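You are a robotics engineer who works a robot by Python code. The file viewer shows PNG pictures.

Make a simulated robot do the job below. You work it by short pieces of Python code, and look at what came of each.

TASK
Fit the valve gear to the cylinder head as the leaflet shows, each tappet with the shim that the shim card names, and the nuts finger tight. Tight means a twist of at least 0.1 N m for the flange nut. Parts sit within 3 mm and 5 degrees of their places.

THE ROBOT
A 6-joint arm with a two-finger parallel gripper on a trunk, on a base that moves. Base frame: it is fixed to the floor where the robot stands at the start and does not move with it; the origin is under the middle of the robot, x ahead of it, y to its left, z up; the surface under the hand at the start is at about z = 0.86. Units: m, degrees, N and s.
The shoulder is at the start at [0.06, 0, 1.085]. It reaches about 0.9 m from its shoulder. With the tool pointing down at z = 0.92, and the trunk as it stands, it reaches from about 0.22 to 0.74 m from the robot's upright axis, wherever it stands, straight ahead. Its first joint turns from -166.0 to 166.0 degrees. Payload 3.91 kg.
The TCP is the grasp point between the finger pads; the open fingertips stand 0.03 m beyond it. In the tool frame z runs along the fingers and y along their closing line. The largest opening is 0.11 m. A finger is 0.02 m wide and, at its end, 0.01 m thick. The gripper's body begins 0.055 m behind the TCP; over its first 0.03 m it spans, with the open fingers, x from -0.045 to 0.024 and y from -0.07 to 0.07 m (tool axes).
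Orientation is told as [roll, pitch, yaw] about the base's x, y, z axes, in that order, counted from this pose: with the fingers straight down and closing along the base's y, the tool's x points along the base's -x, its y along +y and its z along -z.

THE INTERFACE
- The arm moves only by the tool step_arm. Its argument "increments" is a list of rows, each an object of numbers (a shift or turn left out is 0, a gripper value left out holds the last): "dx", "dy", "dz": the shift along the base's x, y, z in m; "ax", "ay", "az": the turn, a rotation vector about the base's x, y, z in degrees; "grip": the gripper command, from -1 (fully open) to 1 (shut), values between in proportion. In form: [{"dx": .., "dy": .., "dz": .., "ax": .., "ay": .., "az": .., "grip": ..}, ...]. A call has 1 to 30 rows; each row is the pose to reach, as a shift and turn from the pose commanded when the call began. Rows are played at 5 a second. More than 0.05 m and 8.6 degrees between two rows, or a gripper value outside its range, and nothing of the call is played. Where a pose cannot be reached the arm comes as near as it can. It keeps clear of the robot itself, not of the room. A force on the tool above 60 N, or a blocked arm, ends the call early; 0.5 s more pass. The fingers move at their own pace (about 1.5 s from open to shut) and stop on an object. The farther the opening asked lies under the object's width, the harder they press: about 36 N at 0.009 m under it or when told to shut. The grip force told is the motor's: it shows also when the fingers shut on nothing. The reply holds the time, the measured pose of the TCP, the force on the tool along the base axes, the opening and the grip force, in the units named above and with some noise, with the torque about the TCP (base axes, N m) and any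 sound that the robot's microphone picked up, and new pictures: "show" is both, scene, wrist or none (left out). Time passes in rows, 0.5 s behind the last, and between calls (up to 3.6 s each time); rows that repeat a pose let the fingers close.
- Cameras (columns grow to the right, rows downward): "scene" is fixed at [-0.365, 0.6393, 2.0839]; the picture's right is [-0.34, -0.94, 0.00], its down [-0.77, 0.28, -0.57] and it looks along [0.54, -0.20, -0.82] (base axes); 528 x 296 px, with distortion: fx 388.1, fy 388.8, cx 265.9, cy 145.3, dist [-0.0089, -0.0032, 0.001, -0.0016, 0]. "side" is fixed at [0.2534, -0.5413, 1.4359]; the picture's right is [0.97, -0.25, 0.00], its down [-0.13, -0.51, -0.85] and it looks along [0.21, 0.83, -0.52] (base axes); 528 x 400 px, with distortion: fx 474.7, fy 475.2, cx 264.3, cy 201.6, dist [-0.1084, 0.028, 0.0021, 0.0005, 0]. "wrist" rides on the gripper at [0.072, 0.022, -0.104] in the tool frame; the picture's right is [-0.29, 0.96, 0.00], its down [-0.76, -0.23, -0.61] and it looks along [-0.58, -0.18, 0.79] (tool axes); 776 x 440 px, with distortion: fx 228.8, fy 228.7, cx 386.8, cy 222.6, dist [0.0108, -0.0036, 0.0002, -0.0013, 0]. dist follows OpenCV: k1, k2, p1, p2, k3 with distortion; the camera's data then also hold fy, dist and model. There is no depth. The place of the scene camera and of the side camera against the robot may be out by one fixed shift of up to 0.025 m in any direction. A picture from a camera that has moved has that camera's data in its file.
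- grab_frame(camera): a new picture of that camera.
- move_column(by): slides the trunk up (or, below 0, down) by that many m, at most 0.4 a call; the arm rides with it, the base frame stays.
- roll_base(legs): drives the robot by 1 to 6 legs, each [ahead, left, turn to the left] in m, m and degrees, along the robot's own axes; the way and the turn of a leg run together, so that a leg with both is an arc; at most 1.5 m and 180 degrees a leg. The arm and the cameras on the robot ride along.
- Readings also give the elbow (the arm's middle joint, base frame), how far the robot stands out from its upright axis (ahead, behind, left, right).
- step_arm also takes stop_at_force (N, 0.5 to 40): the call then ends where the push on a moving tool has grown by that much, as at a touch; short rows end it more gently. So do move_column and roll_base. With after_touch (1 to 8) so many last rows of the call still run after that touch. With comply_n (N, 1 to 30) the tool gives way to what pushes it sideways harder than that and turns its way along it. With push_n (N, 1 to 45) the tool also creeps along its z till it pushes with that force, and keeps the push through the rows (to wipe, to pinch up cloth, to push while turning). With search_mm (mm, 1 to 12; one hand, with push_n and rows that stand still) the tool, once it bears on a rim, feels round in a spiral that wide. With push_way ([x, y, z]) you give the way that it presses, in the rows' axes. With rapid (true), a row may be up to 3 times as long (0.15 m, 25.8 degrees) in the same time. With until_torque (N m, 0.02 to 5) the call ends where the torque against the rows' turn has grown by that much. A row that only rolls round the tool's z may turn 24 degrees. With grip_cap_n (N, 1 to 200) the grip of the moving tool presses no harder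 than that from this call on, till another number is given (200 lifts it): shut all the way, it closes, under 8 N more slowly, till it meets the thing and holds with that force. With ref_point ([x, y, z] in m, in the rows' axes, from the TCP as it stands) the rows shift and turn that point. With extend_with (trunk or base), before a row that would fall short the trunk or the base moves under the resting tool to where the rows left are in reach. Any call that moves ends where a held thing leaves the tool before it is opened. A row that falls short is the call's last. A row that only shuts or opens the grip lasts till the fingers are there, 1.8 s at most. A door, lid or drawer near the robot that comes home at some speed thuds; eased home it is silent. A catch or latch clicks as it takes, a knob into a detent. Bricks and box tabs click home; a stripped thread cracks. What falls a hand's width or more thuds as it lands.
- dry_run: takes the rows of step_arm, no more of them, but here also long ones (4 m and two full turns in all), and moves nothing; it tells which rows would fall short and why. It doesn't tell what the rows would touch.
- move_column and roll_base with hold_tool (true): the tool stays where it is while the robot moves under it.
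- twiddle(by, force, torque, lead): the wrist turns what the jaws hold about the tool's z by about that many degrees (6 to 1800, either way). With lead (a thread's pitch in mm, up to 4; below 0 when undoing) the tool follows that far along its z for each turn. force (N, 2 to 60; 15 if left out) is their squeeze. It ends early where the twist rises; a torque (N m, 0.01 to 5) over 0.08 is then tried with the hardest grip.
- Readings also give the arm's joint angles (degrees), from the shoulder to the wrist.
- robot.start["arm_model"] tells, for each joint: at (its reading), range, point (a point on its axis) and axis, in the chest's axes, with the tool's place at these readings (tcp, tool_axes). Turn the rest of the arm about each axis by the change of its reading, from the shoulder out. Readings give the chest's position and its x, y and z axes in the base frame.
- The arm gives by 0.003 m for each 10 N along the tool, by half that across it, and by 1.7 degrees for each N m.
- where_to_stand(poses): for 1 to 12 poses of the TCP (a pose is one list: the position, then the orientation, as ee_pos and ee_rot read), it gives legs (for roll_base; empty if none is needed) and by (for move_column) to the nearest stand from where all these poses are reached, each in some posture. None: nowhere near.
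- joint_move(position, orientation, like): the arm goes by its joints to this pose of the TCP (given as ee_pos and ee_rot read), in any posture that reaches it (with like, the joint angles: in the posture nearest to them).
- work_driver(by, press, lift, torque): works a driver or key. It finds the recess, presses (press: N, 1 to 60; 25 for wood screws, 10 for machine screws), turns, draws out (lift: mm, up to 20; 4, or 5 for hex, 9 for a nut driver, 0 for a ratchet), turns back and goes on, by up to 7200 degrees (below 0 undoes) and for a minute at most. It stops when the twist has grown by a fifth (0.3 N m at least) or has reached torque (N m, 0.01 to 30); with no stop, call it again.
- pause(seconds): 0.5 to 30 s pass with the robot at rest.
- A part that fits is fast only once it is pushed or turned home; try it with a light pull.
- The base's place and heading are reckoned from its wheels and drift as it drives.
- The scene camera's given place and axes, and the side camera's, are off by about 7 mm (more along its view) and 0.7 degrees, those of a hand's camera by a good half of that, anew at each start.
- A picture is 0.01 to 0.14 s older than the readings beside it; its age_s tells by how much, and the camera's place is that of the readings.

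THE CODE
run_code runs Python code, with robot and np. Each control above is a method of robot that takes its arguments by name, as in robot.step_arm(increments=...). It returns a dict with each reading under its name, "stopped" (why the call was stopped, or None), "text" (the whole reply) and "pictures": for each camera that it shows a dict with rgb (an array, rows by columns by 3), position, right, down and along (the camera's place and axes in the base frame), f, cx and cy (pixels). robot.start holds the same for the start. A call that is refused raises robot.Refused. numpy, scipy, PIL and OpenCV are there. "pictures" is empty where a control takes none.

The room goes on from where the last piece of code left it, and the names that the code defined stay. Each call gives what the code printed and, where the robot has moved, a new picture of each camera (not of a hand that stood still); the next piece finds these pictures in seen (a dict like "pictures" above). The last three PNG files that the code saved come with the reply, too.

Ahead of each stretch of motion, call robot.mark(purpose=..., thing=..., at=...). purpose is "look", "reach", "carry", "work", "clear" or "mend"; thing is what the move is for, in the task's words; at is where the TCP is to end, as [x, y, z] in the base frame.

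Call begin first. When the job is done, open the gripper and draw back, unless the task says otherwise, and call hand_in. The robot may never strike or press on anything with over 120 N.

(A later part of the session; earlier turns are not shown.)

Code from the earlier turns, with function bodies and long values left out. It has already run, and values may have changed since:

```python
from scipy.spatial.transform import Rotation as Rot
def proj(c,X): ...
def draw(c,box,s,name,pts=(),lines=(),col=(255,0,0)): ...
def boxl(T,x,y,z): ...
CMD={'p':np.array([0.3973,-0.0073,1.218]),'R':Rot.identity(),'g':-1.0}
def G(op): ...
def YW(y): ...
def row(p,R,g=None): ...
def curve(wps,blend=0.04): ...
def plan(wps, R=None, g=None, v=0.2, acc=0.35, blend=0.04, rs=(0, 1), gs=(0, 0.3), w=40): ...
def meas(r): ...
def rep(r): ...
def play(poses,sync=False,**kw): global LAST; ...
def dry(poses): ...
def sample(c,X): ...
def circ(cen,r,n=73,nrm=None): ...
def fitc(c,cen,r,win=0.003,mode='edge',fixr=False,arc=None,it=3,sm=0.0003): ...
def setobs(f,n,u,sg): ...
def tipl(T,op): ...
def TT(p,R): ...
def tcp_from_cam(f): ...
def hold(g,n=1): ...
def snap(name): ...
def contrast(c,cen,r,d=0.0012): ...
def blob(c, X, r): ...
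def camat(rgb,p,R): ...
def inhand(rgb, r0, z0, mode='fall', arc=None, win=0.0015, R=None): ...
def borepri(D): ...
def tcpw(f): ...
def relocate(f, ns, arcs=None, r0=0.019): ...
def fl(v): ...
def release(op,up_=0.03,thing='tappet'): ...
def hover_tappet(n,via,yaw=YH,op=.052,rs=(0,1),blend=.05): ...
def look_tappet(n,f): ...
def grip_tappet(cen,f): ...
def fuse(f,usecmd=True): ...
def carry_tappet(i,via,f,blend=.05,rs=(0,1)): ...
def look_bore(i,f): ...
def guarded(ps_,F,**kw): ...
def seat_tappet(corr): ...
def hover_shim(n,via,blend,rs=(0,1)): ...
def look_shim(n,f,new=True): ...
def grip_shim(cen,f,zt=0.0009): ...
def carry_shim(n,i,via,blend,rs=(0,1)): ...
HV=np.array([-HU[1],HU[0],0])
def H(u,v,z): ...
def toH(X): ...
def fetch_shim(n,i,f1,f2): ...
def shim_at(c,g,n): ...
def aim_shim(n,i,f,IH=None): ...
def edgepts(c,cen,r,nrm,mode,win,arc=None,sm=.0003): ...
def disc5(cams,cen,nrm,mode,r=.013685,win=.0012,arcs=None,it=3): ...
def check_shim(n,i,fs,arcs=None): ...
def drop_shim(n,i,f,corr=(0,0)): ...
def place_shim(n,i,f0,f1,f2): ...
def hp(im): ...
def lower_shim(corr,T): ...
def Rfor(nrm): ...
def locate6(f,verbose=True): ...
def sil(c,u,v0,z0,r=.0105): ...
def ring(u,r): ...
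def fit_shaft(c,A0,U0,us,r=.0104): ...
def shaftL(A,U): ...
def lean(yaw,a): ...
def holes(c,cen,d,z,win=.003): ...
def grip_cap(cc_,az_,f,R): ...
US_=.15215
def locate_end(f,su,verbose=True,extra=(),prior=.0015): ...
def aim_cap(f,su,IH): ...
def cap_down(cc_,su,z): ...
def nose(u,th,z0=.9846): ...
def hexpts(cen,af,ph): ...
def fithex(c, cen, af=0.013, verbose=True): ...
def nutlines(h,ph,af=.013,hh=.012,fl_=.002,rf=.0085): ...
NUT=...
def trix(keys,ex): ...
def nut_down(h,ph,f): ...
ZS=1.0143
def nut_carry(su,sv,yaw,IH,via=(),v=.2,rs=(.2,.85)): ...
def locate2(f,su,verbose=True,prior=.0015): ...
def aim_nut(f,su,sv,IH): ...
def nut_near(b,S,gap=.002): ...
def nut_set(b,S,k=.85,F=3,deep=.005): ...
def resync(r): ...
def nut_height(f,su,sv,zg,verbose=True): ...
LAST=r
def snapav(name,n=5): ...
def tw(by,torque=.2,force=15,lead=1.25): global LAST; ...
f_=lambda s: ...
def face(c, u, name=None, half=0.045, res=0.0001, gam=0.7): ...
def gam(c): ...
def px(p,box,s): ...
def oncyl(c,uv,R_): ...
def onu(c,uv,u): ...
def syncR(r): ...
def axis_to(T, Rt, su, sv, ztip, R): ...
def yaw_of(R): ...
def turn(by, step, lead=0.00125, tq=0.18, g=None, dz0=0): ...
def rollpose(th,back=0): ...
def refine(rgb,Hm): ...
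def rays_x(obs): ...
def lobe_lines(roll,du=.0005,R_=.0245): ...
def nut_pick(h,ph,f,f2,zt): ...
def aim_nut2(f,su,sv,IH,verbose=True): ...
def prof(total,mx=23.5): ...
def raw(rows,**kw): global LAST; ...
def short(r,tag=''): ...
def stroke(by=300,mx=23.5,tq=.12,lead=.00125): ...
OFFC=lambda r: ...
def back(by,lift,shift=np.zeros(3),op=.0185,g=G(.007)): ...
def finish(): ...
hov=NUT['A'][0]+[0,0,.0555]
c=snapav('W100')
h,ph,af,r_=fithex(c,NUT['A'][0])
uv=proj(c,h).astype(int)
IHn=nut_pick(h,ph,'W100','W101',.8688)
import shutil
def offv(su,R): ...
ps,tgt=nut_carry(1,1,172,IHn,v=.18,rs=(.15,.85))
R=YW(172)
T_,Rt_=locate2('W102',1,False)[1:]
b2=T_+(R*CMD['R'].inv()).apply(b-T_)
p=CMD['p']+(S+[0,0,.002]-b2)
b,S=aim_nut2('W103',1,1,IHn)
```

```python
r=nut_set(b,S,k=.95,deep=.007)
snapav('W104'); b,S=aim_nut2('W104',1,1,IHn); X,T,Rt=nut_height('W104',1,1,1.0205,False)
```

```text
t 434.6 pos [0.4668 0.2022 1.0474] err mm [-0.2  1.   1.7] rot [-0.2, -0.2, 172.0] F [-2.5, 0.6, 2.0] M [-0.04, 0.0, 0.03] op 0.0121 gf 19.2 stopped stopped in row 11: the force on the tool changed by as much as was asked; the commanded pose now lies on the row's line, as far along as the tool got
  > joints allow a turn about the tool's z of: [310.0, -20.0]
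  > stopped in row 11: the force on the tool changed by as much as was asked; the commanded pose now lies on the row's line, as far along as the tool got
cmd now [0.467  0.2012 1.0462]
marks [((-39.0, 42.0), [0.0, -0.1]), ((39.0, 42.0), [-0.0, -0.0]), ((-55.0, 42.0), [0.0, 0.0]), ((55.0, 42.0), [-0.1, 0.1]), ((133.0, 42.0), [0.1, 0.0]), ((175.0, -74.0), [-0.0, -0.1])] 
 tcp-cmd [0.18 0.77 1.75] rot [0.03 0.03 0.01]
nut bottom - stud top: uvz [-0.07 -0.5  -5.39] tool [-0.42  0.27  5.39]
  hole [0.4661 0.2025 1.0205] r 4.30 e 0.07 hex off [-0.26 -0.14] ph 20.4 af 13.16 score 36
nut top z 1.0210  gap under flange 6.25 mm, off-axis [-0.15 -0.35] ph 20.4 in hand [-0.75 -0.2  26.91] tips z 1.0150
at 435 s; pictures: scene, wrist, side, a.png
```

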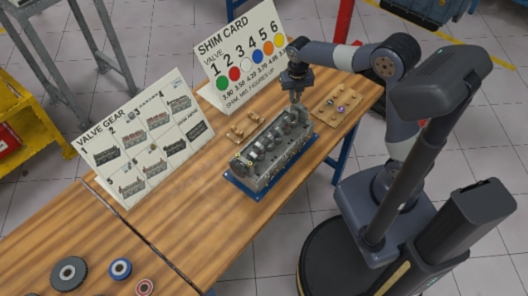

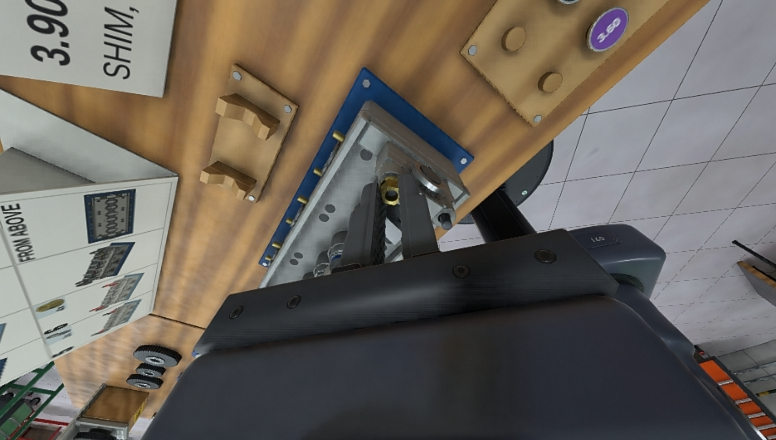

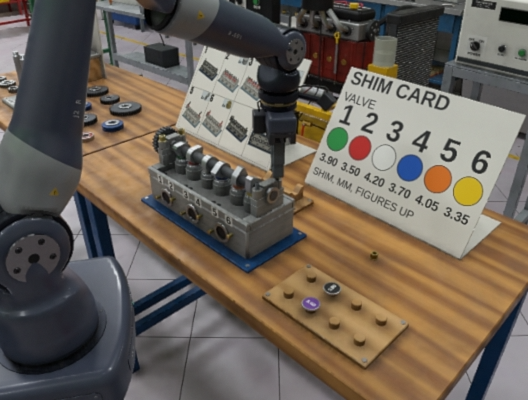

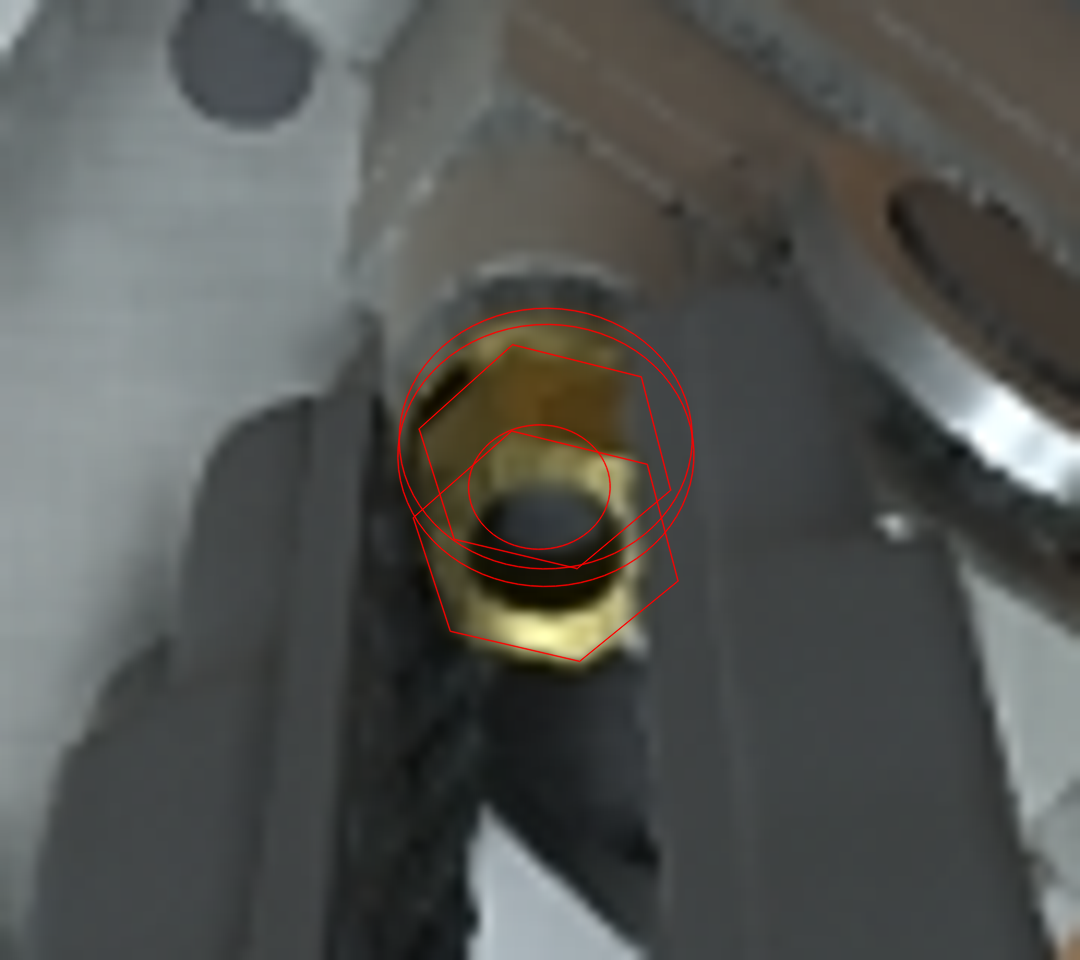

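```python
def run_down(n=4):
    for k in range(n):
        if k:
            F=np.array(LAST['ft_force']); back(300,0,np.r_[np.clip(F[:2]*.0001,-.0005,.0005),0],op=.021)
        r=stroke()
        if r['stopped'] or abs(r['opening']-.0122)>.001 or np.abs(r['ft_force']).max()>10: return r
    return r
robot.mark(purpose='work',thing='third flange nut, run it down finger tight',at=fl(CMD['p']-[0,0,.005]))
r=run_down()
snapav('W105'); X,T,Rt=nut_height('W105',1,1,1.016)
```

```text
turn t 437.8 [0.4668, 0.2016, 1.0469] [-0.4, 0.2, -127.8] F [-0.8, -0.3, 2.4] M [-0.02, -0.01, -0.01] op 0.0121 gf 18.8 None
back t 442.0 [0.4675, 0.2012, 1.0474] [0.0, -0.1, 172.0] F [2.2, -0.7, 0.6] M [-0.07, -0.02, 0.04] op 0.0121 gf 20.5 None
turn t 445.2 [0.4671, 0.2022, 1.0457] [-0.4, -0.1, -128.0] F [0.9, 4.5, 1.1] M [0.04, -0.02, -0.01] op 0.0121 gf 20.2 None
back t 449.5 [0.4669, 0.2021, 1.0452] [-0.1, 0.0, 172.3] F [0.4, -1.1, 0.8] M [-0.04, 0.06, -0.03] op 0.0121 gf 20.9 None
turn t 452.7 [0.4668, 0.2013, 1.0445] [-0.4, 0.2, -127.8] F [-0.1, 0.7, 0.4] M [0.07, -0.05, 0.0] op 0.0121 gf 20.3 None
back t 456.8 [0.4663, 0.2013, 1.0444] [-0.4, -0.1, 172.2] F [-0.7, -2.6, 0.3] M [-0.02, 0.06, 0.01] op 0.0121 gf 20.4 None
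turn t 460.1 [0.4657, 0.2012, 1.045] [-0.2, -0.2, -128.4] F [0.3, -4.3, -0.6] M [-0.1, -0.03, 0.03] op 0.0121 gf 20.6 None
marks [((-39.0, 42.0), [0.1, 0.1]), ((39.0, 42.0), [-0.0, 0.0]), ((-55.0, 42.0), [0.0, -0.1]), ((55.0, 42.0), [0.0, -0.0]), ((-133.0, 42.0), [-0.1, -0.1]), ((133.0, 42.0), [-0.0, 0.1])] 
 tcp-cmd [-0.29  1.21  1.4 ] rot [-0.01  0.03 -0.13]
  hole [0.4658 0.2024 1.016 ] r 4.32 e 0.05 hex off [-0.07 -0.07] ph 21.4 af 13.11 score 12
nut top z 1.0173  gap under flange 2.52 mm, off-axis [-0.09  0.13] ph 21.4 in hand [-0.14 -0.09 26.12] tips z 1.0104
at 460 s; pictures: scene, wrist, side, a.png
```

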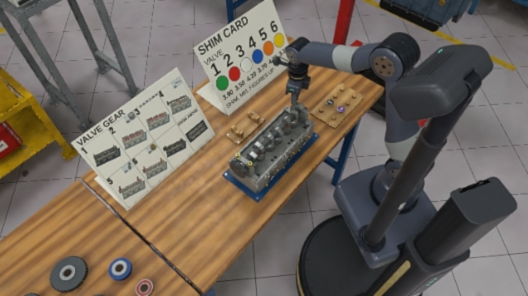

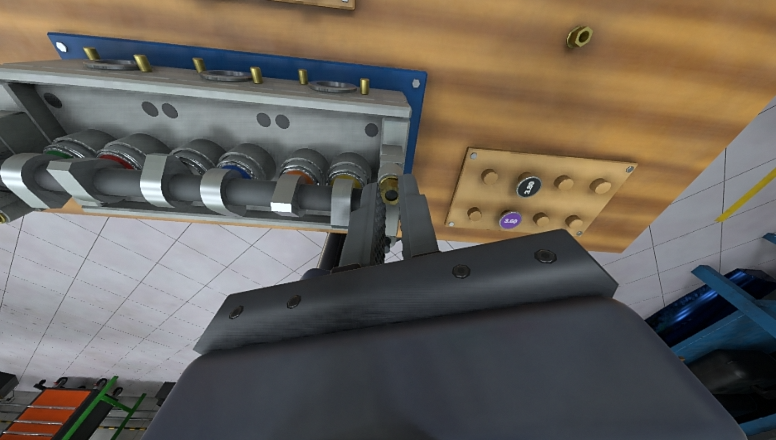

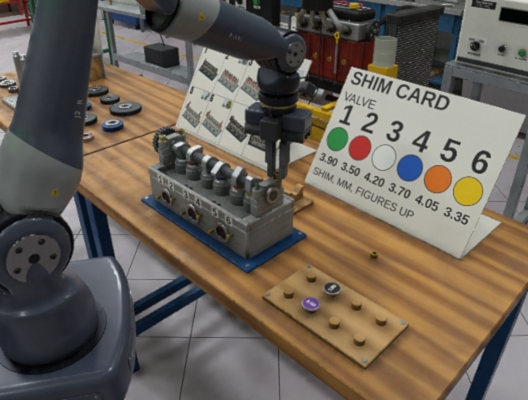

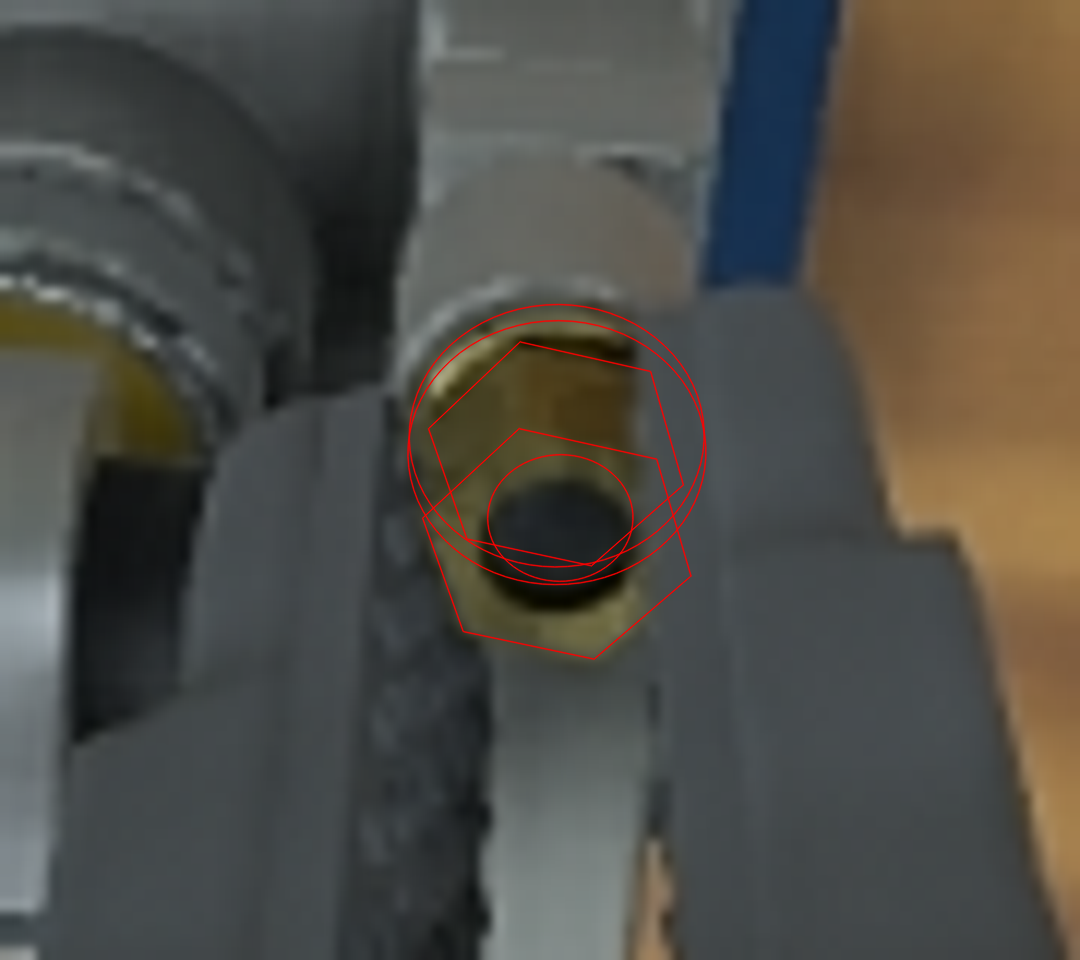

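```python
back(300,0,np.array([0,-.0002,0]),op=.021,g=1.)
r=stroke(300,11,tq=.12)
if r['stopped']: finish()
```

```text
back t 464.4 [0.4673, 0.2024, 1.0444] [0.0, -0.1, 172.2] F [-0.5, -2.0, -0.3] M [0.01, -0.01, 0.0] op 0.0123 gf 35.6 None
turn t 469.9 [0.4663, 0.2028, 1.0443] [-0.3, -0.3, -75.7] F [0.4, -1.0, 0.1] M [-0.01, -0.01, -0.07] op 0.0122 gf 36.1 stopped in row 25: the torque grew by the amount asked; the commanded pose is now the measured one
  turned 248.1
snug t 470.6 [0.4663, 0.203, 1.0443] [-0.2, -0.3, -78.0] F [2.0, -0.7, 0.1] M [-0.02, -0.03, 0.16] op 0.0122 gf 36.3 None
snug t 471.3 [0.4662, 0.2029, 1.0443] [0.0, -0.1, -80.1] F [4.5, -1.2, -0.4] M [-0.04, -0.08, 0.2] op 0.0122 gf 36.0 None
at 471 s; pictures: scene, wrist, side
```

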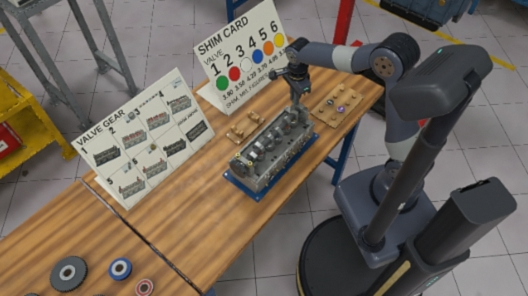

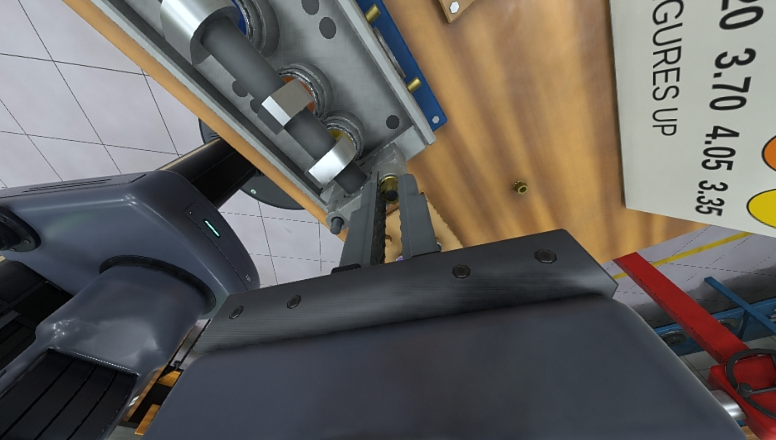

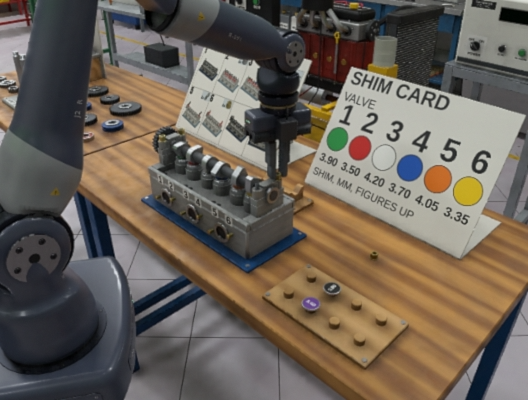

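```python
CMD['p']=meas(LAST)[0]-np.array([-.0002,.0008,.0012]); CMD['R']=Rot.from_euler('xyz',[-.1,-.2,-80.6],degrees=True); CMD['g']=1.
robot.mark(purpose='clear',thing='third flange nut',at=fl(CMD['p']+[0,0,.04]))
play(hold(G(.021),1))
snapav('W106'); X,T,Rt=nut_height('W106',1,1,1.015); shutil.copy('a.png','b.png')
p0=CMD['p'].copy(); hov=NUT['B'][0]+[0,0,.0555]; RN=YW(39.5)
ps=plan([np.r_[p0[:2],1.08],[0.55,0.155,1.075],np.r_[hov[:2],1.0],hov],RN,G(.03),v=.2,blend=.025,rs=(.08,.85),gs=(.2,.6),w=42)+[(hov,RN,None)]; dry(ps)
robot.mark(purpose='reach',thing='fourth flange nut',at=fl(hov-[0,0,.03]))
play(ps)
c=snapav('W107'); h,ph,af,r_=fithex(c,NUT['B'][0])
uv=proj(c,h).astype(int); draw(c,(uv[0]-60,uv[1]-40,uv[0]+60,uv[1]+80),9,'a.png',[],nutlines(h,ph,af))
```

```text
t 472.4 pos [0.4676 0.2007 1.0433] err mm [ 1.2 -1.4  0.2] rot [0.0, -0.2, -80.2] F [0.2, -0.2, -0.3] M [0.0, 0.0, -0.01] op 0.021 gf 0.0 stopped None
  > mean force: [0.53, -0.29, -0.07]
  > joints allow a turn about the tool's z of: [60.0, -280.0]
marks [((55.0, 42.0), [0.1, 0.0]), ((133.0, 42.0), [-0.1, -0.0])] 
 tcp-cmd [-0.01  0.84  0.15] rot [-0.03 -0.   -0.01]
  hole [0.4663 0.2021 1.015 ] r 4.36 e 0.05 hex off [-0.2   0.63] ph 8.0 af 12.37 score 8
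nut top z 1.0162  gap under flange 1.40 mm, off-axis [-0.23  0.02] ph 8.0 in hand [-0.05 -0.05 27.05] tips z 1.0102
every row is in reach
t 477.2 pos [0.6382 0.1034 0.9241] err mm [ 0.8 -1.1  0.1] rot [-0.1, 0.2, 39.3] F [0.0, 0.8, 0.2] M [0.01, 0.0, 0.0] op 0.0296 gf 0.1 stopped None
  > joints allow a turn about the tool's z of: [200.0, -140.0]
  hole [0.6392 0.105  0.8685] r 4.25 e 0.10 hex off [ 0.04 -0.05] ph 9.1 af 13.21 score 99
at 477 s; pictures: scene, wrist, side, b.png, a.png
```

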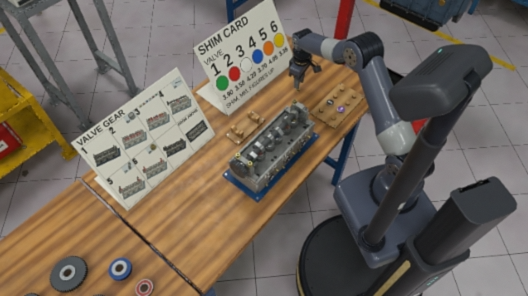

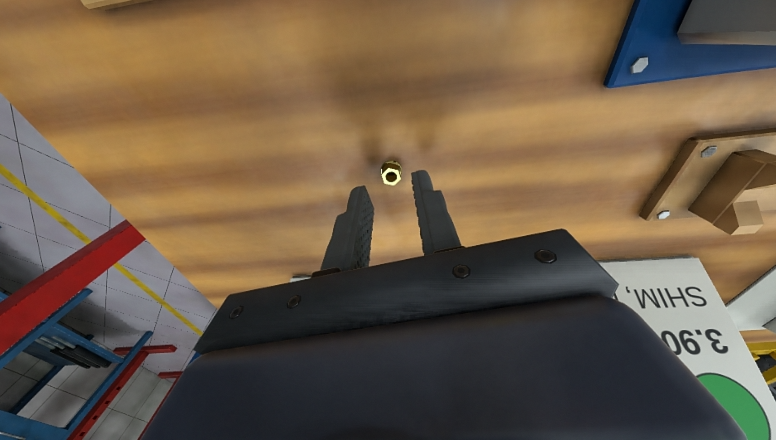

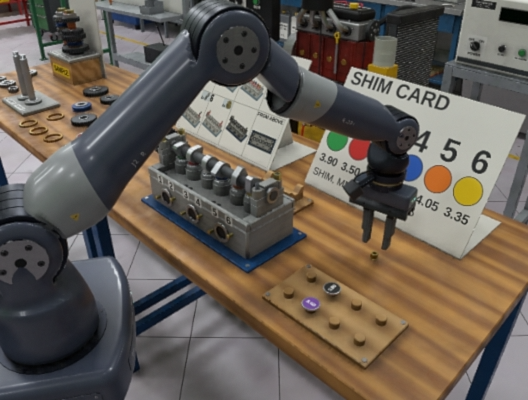

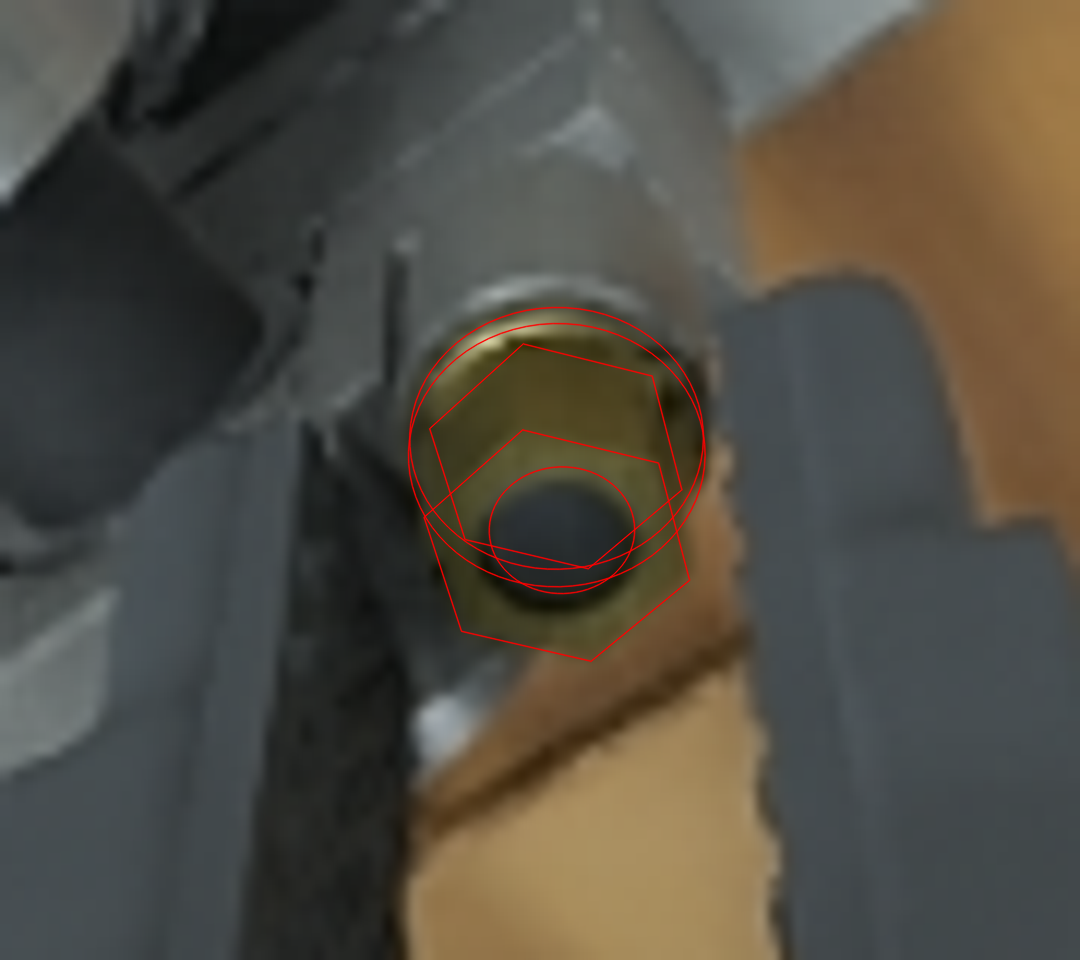

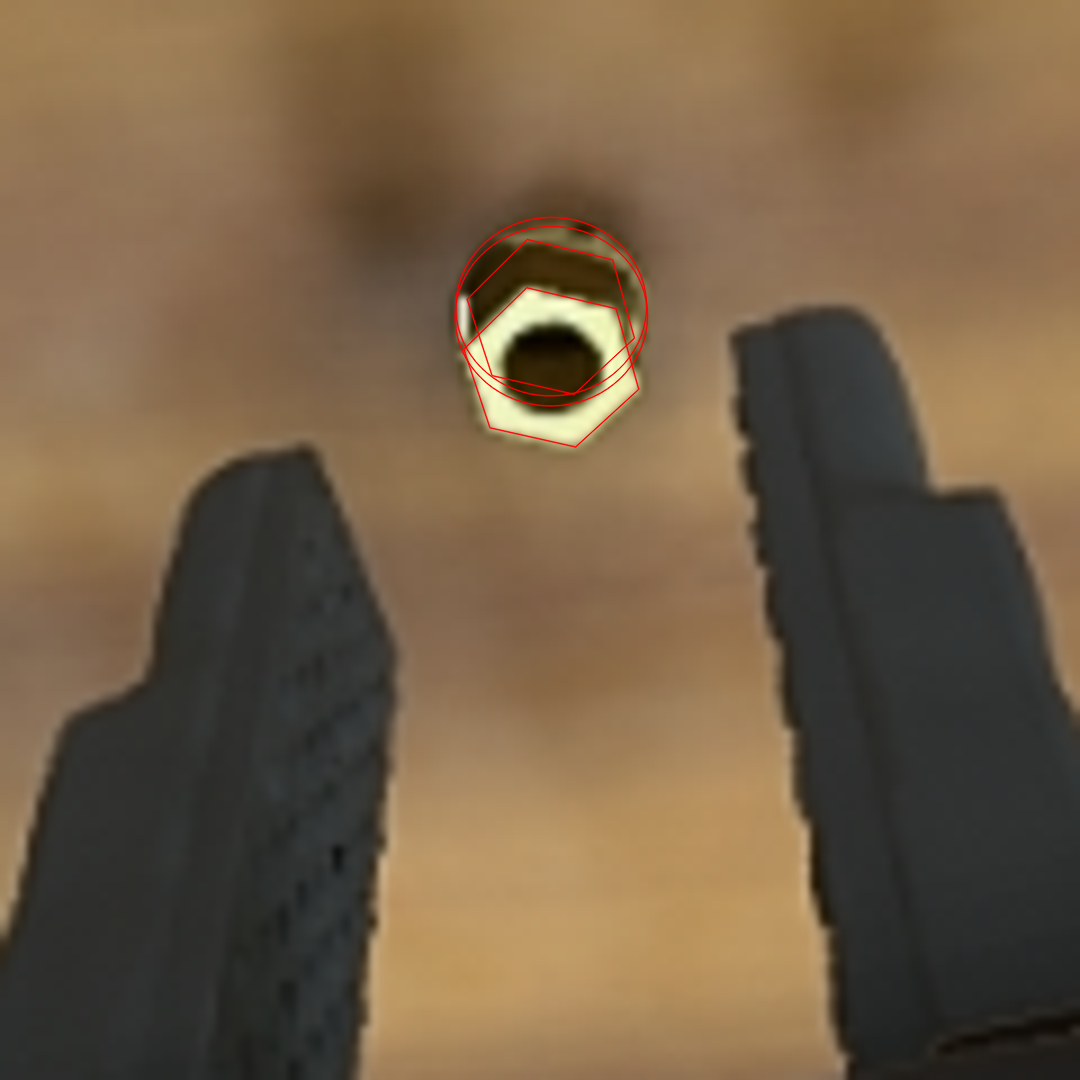

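```python
IHn=nut_pick(h,ph,'W107','W108',.8688); shutil.copy('a.png','b.png')
assert .0115<LAST['opening']<.0132 and abs(IHn[0]+.0013)<.0015
R=YW(172); tgt=H(US_,-.0262,ZS+.012+.025)-TT([0,0,0],R)[1]@IHn-offv(1,R); p0=CMD['p'].copy()
ps=plan([np.r_[p0[:2],1.0],[0.55,0.135,1.088],np.r_[tgt[:2],1.095],tgt],R,v=.18,acc=.3,blend=.03,rs=(.08,.9),w=42)+[(tgt,R,None)]; dry(ps)
robot.mark(purpose='carry',thing='fourth flange nut onto the near stud at the valve-6 end',at=fl(tgt-[0,0,.031]))
play(ps)
snapav('W109'); b,S=aim_nut2('W109',1,-1,IHn)
```

```text
t 479.0 pos [0.6385 0.1037 0.8952] err mm [ 0.8 -0.8  0.5] rot [0.1, 0.0, 39.4] F [-0.2, -0.3, 0.3] M [-0.03, 0.02, 0.01] op 0.0125 gf 21.7 stopped None
  > mean force: [0.07, -0.15, 0.2]
  > joints allow a turn about the tool's z of: [200.0, -140.0]
  hole [0.6391 0.1051 0.8688] r 4.24 e 0.05 hex off [-0.01  0.05] ph 7.2 af 13.23 score 43
in hand [-1.4025 -0.3466 26.9733]
every row is in reach
t 483.6 pos [0.4206 0.1756 1.0795] err mm [-0.6 -0.3  2. ] rot [-0.1, -0.1, 172.1] F [-0.1, 0.5, -0.2] M [0.0, 0.01, 0.05] op 0.0124 gf 21.9 stopped None
  > joints allow a turn about the tool's z of: [310.0, -20.0]
marks [((-39.0, 42.0), [-0.0, -0.0]), ((39.0, 42.0), [0.1, -0.0]), ((-55.0, -42.0), [-0.2, 0.1]), ((-55.0, 42.0), [-0.0, -0.0]), ((55.0, 42.0), [0.1, 0.0]), ((174.0, 74.0), [0.1, 0.1]), ((175.0, -74.0), [0.0, -0.0])] 
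 tcp-cmd [-0.16 -0.21  0.98] rot [-0.    0.07 -0.07]
nut bottom - stud top: uvz [-0.67 -1.59 25.19] tool [ -1.74   0.45 -25.18]
at 484 s; pictures: scene, wrist, side, b.png, a.png
```

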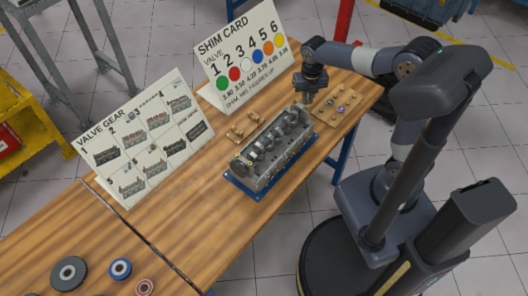

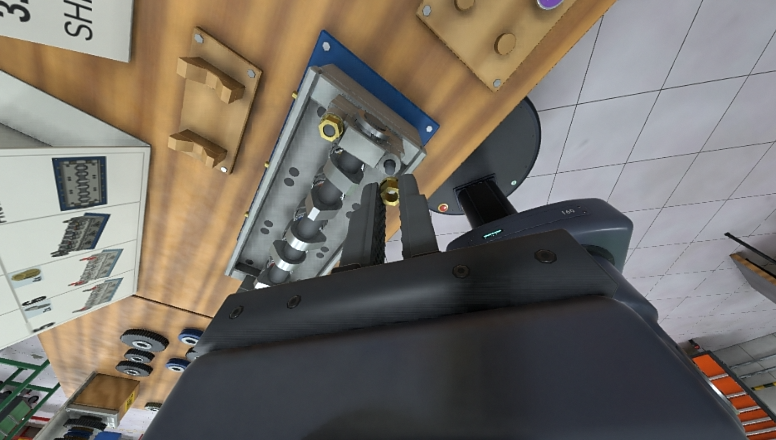

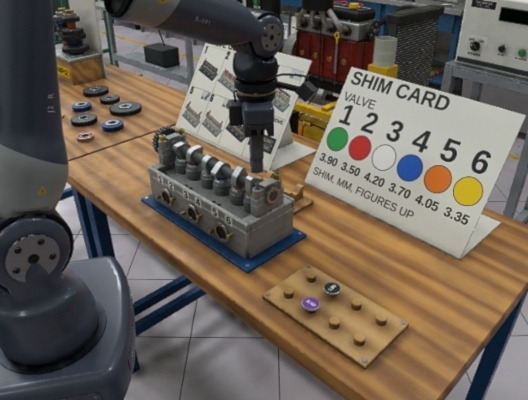

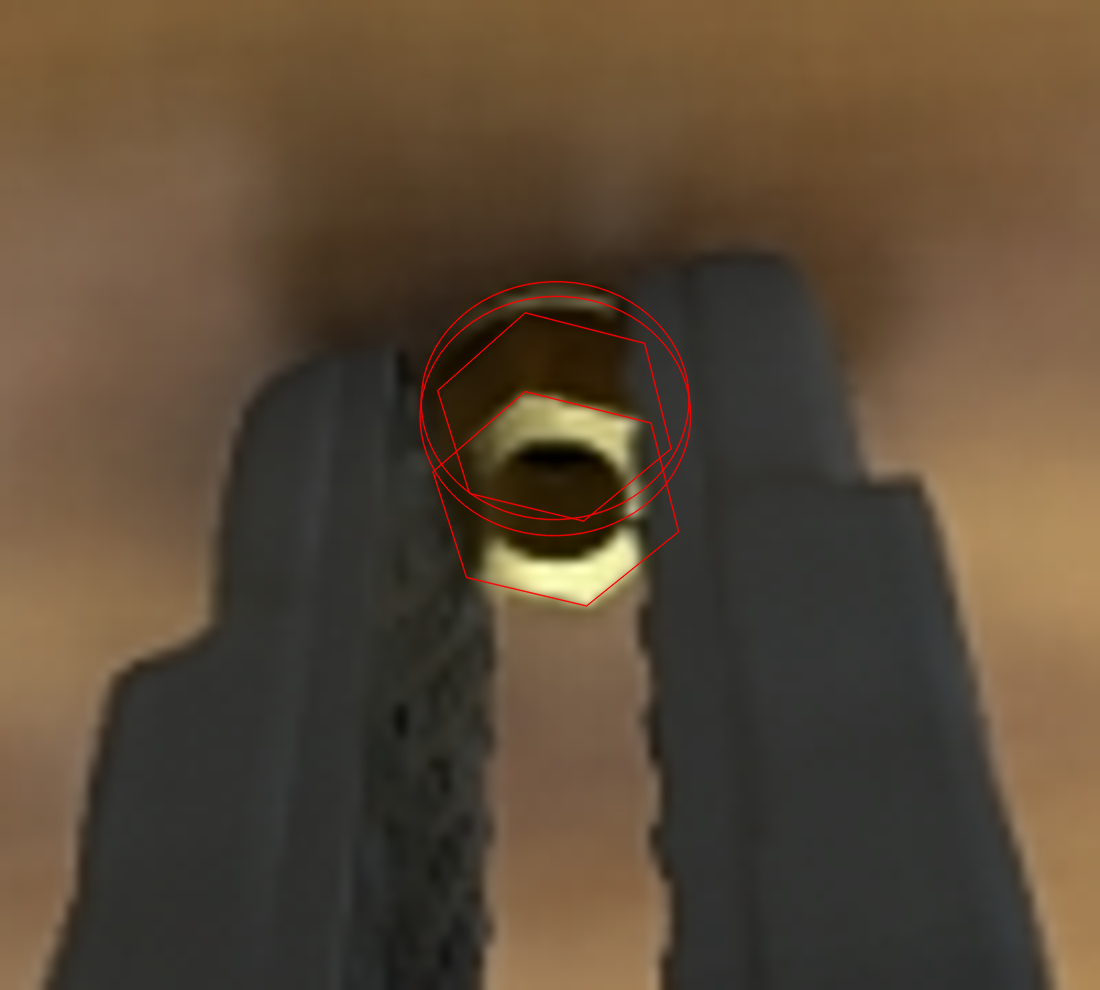

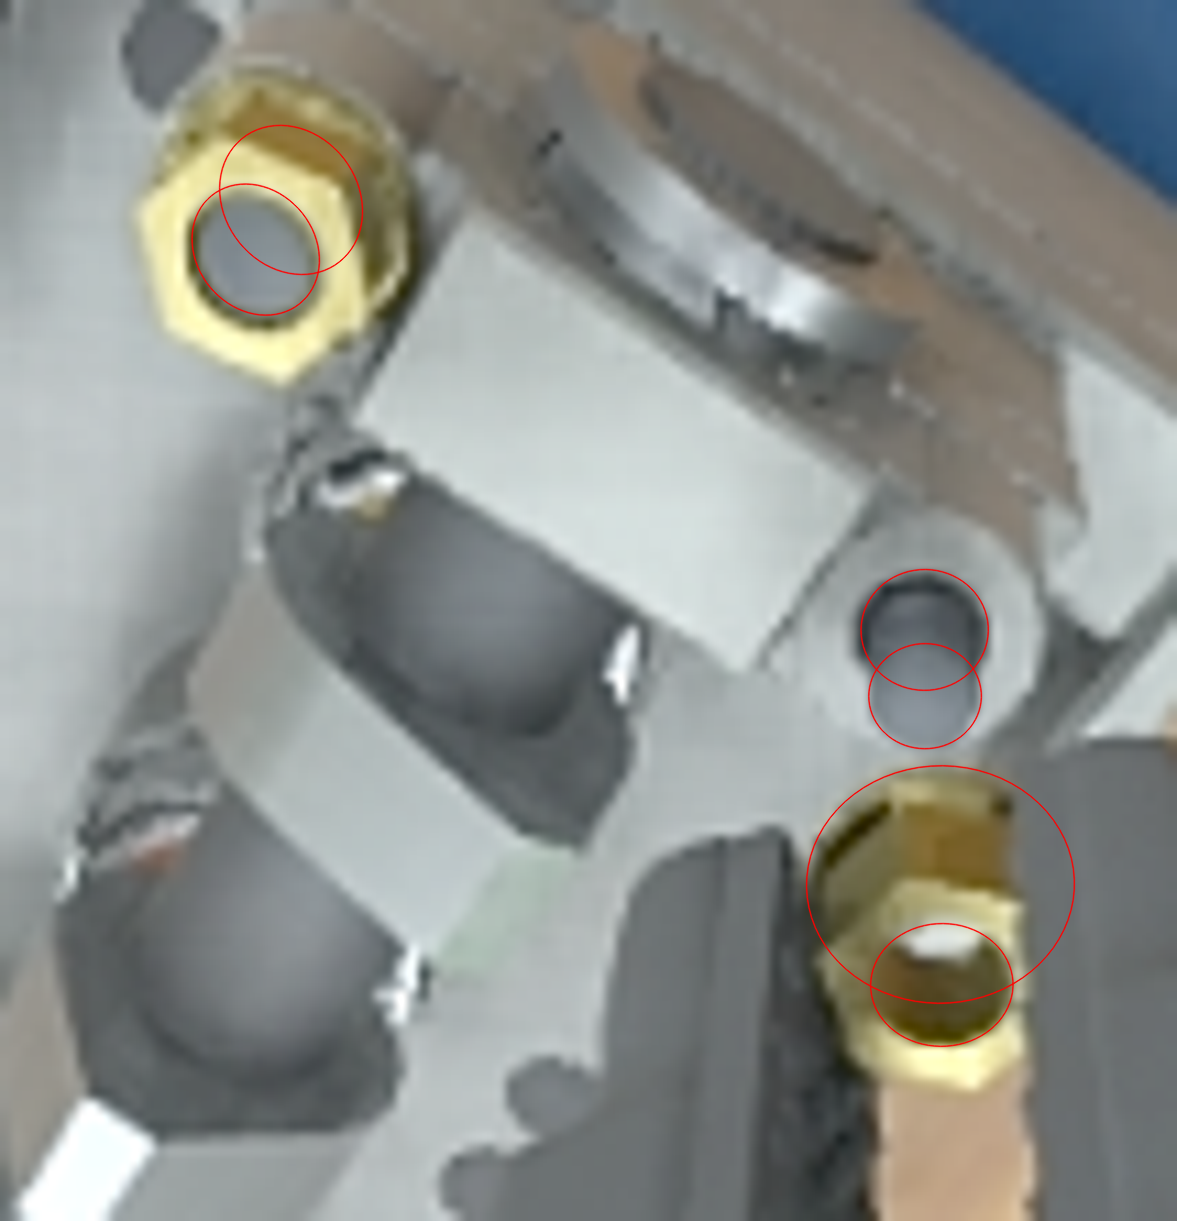

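```python
nut_near(b,S+(b-S)*np.array([.25,.25,0]))
snapav('W110'); b,S=aim_nut2('W110',1,-1,IHn)
```

```text
t 484.9 pos [0.4223 0.1763 1.0558] err mm [-0.1  0.3  1.5] rot [0.1, 0.3, 172.3] F [-0.2, 0.1, -0.2] M [-0.01, -0.01, -0.05] op 0.0124 gf 21.8 stopped None
  > joints allow a turn about the tool's z of: [310.0, -20.0]
marks [((-39.0, 42.0), [0.0, 0.0]), ((39.0, 42.0), [0.1, 0.0]), ((-55.0, -42.0), [-0.0, -0.1]), ((-55.0, 42.0), [0.1, -0.0]), ((55.0, 42.0), [-0.1, 0.1]), ((174.0, 74.0), [-0.2, -0.1]), ((175.0, -74.0), [-0.0, -0.1])] 
 tcp-cmd [0.56 0.17 0.32] rot [-0.01 -0.03  0.1 ]
nut bottom - stud top: uvz [0.07 0.56 1.33] tool [ 0.49 -0.29 -1.33]
at 485 s; pictures: scene, wrist, side, a.png
```

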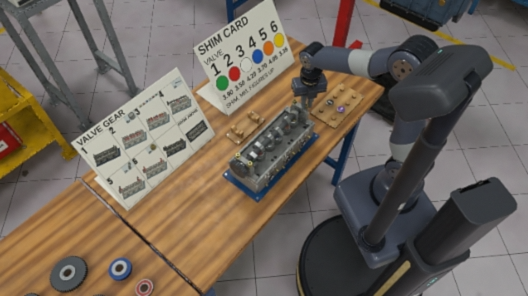

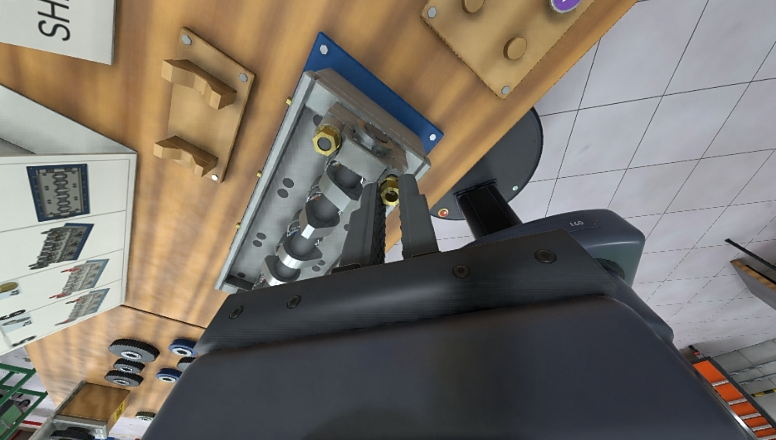

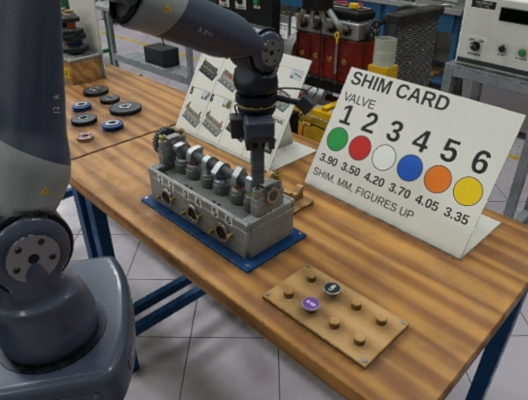

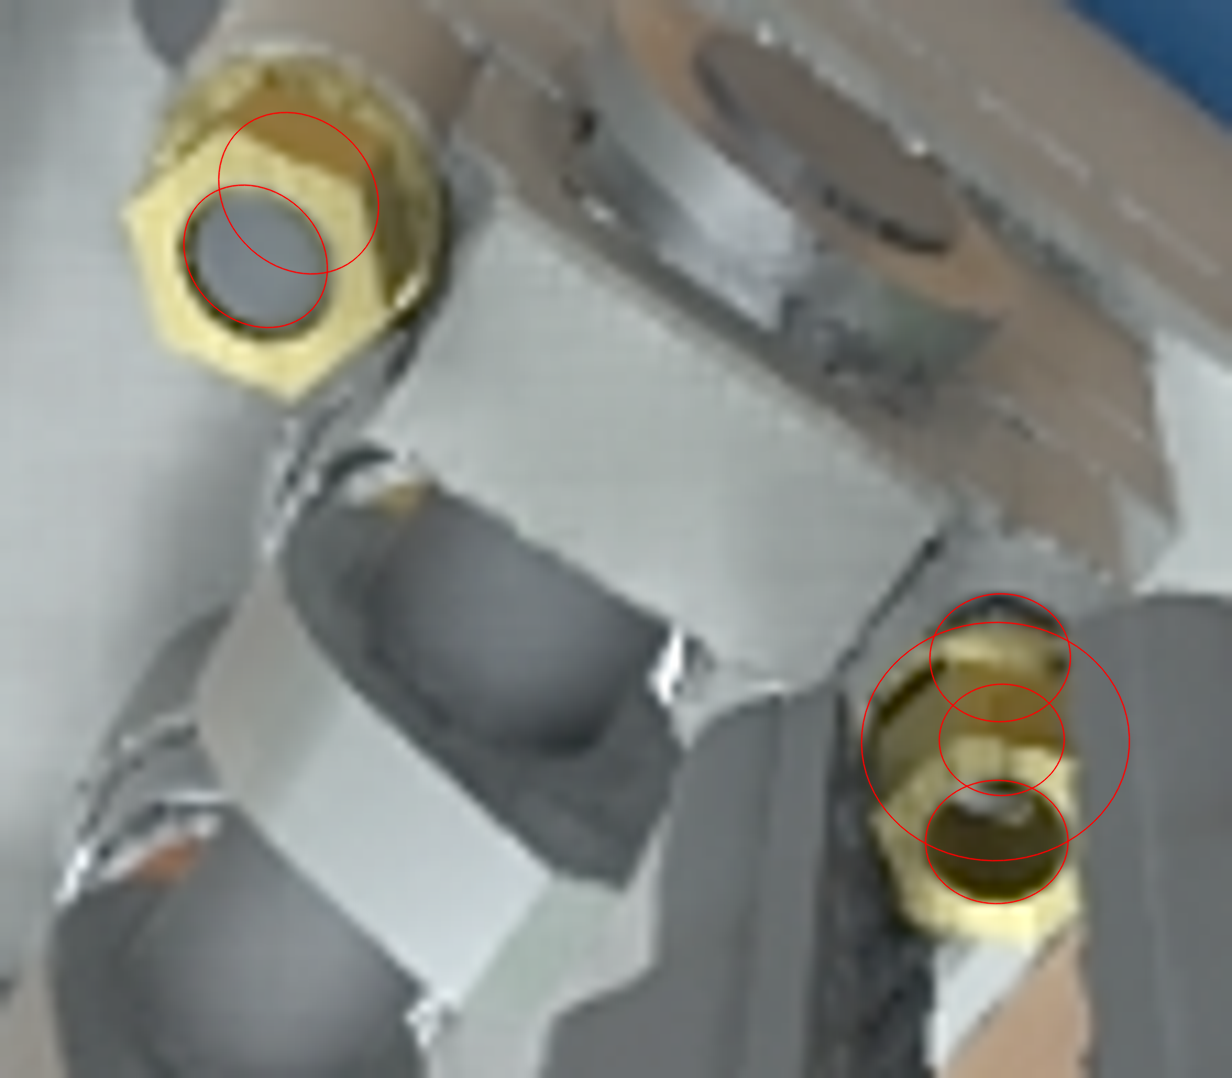

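```python
r=nut_set(b,S-HV*.0001,k=.9,deep=.0072)
snapav('W111'); b,S=aim_nut2('W111',1,-1,IHn); X,T,Rt=nut_height('W111',1,-1,1.0205,False)
```

```text
t 488.0 pos [0.422  0.1752 1.0485] err mm [ 0.1 -0.6  2.2] rot [0.1, 0.3, 172.3] F [0.2, 0.4, -1.6] M [0.0, 0.05, 0.04] op 0.0124 gf 22.0 stopped stopped in row 11: the force on the tool changed by as much as was asked; the commanded pose now lies on the row's line, as far along as the tool got
  > joints allow a turn about the tool's z of: [310.0, -20.0]
  > stopped in row 11: the force on the tool changed by as much as was asked; the commanded pose now lies on the row's line, as far along as the tool got
cmd now [0.4219 0.1758 1.0473]
marks [((-39.0, 42.0), [0.1, 0.0]), ((39.0, 42.0), [-0.0, -0.0]), ((-55.0, 42.0), [0.0, 0.0]), ((55.0, 42.0), [-0.0, 0.1]), ((-133.0, 42.0), [0.1, -0.0]), ((174.0, 74.0), [-0.1, -0.1]), ((175.0, -74.0), [-0.1, -0.1])] 
 tcp-cmd [ 0.43  0.11 -0.04] rot [-0.02 -0.02  0.12]
nut bottom - stud top: uvz [ 0.   -0.18 -6.02] tool [-0.16  0.1   6.02]
  hole [0.4212 0.1764 1.0205] r 4.27 e 0.05 hex off [-0.11 -0.04] ph 20.1 af 13.07 score 32
nut top z 1.0205  gap under flange 5.70 mm, off-axis [-0.04 -0.11] ph 20.1 in hand [-1.25 -0.33 26.76] tips z 1.0143
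at 488 s; pictures: scene, wrist, side, a.png
```

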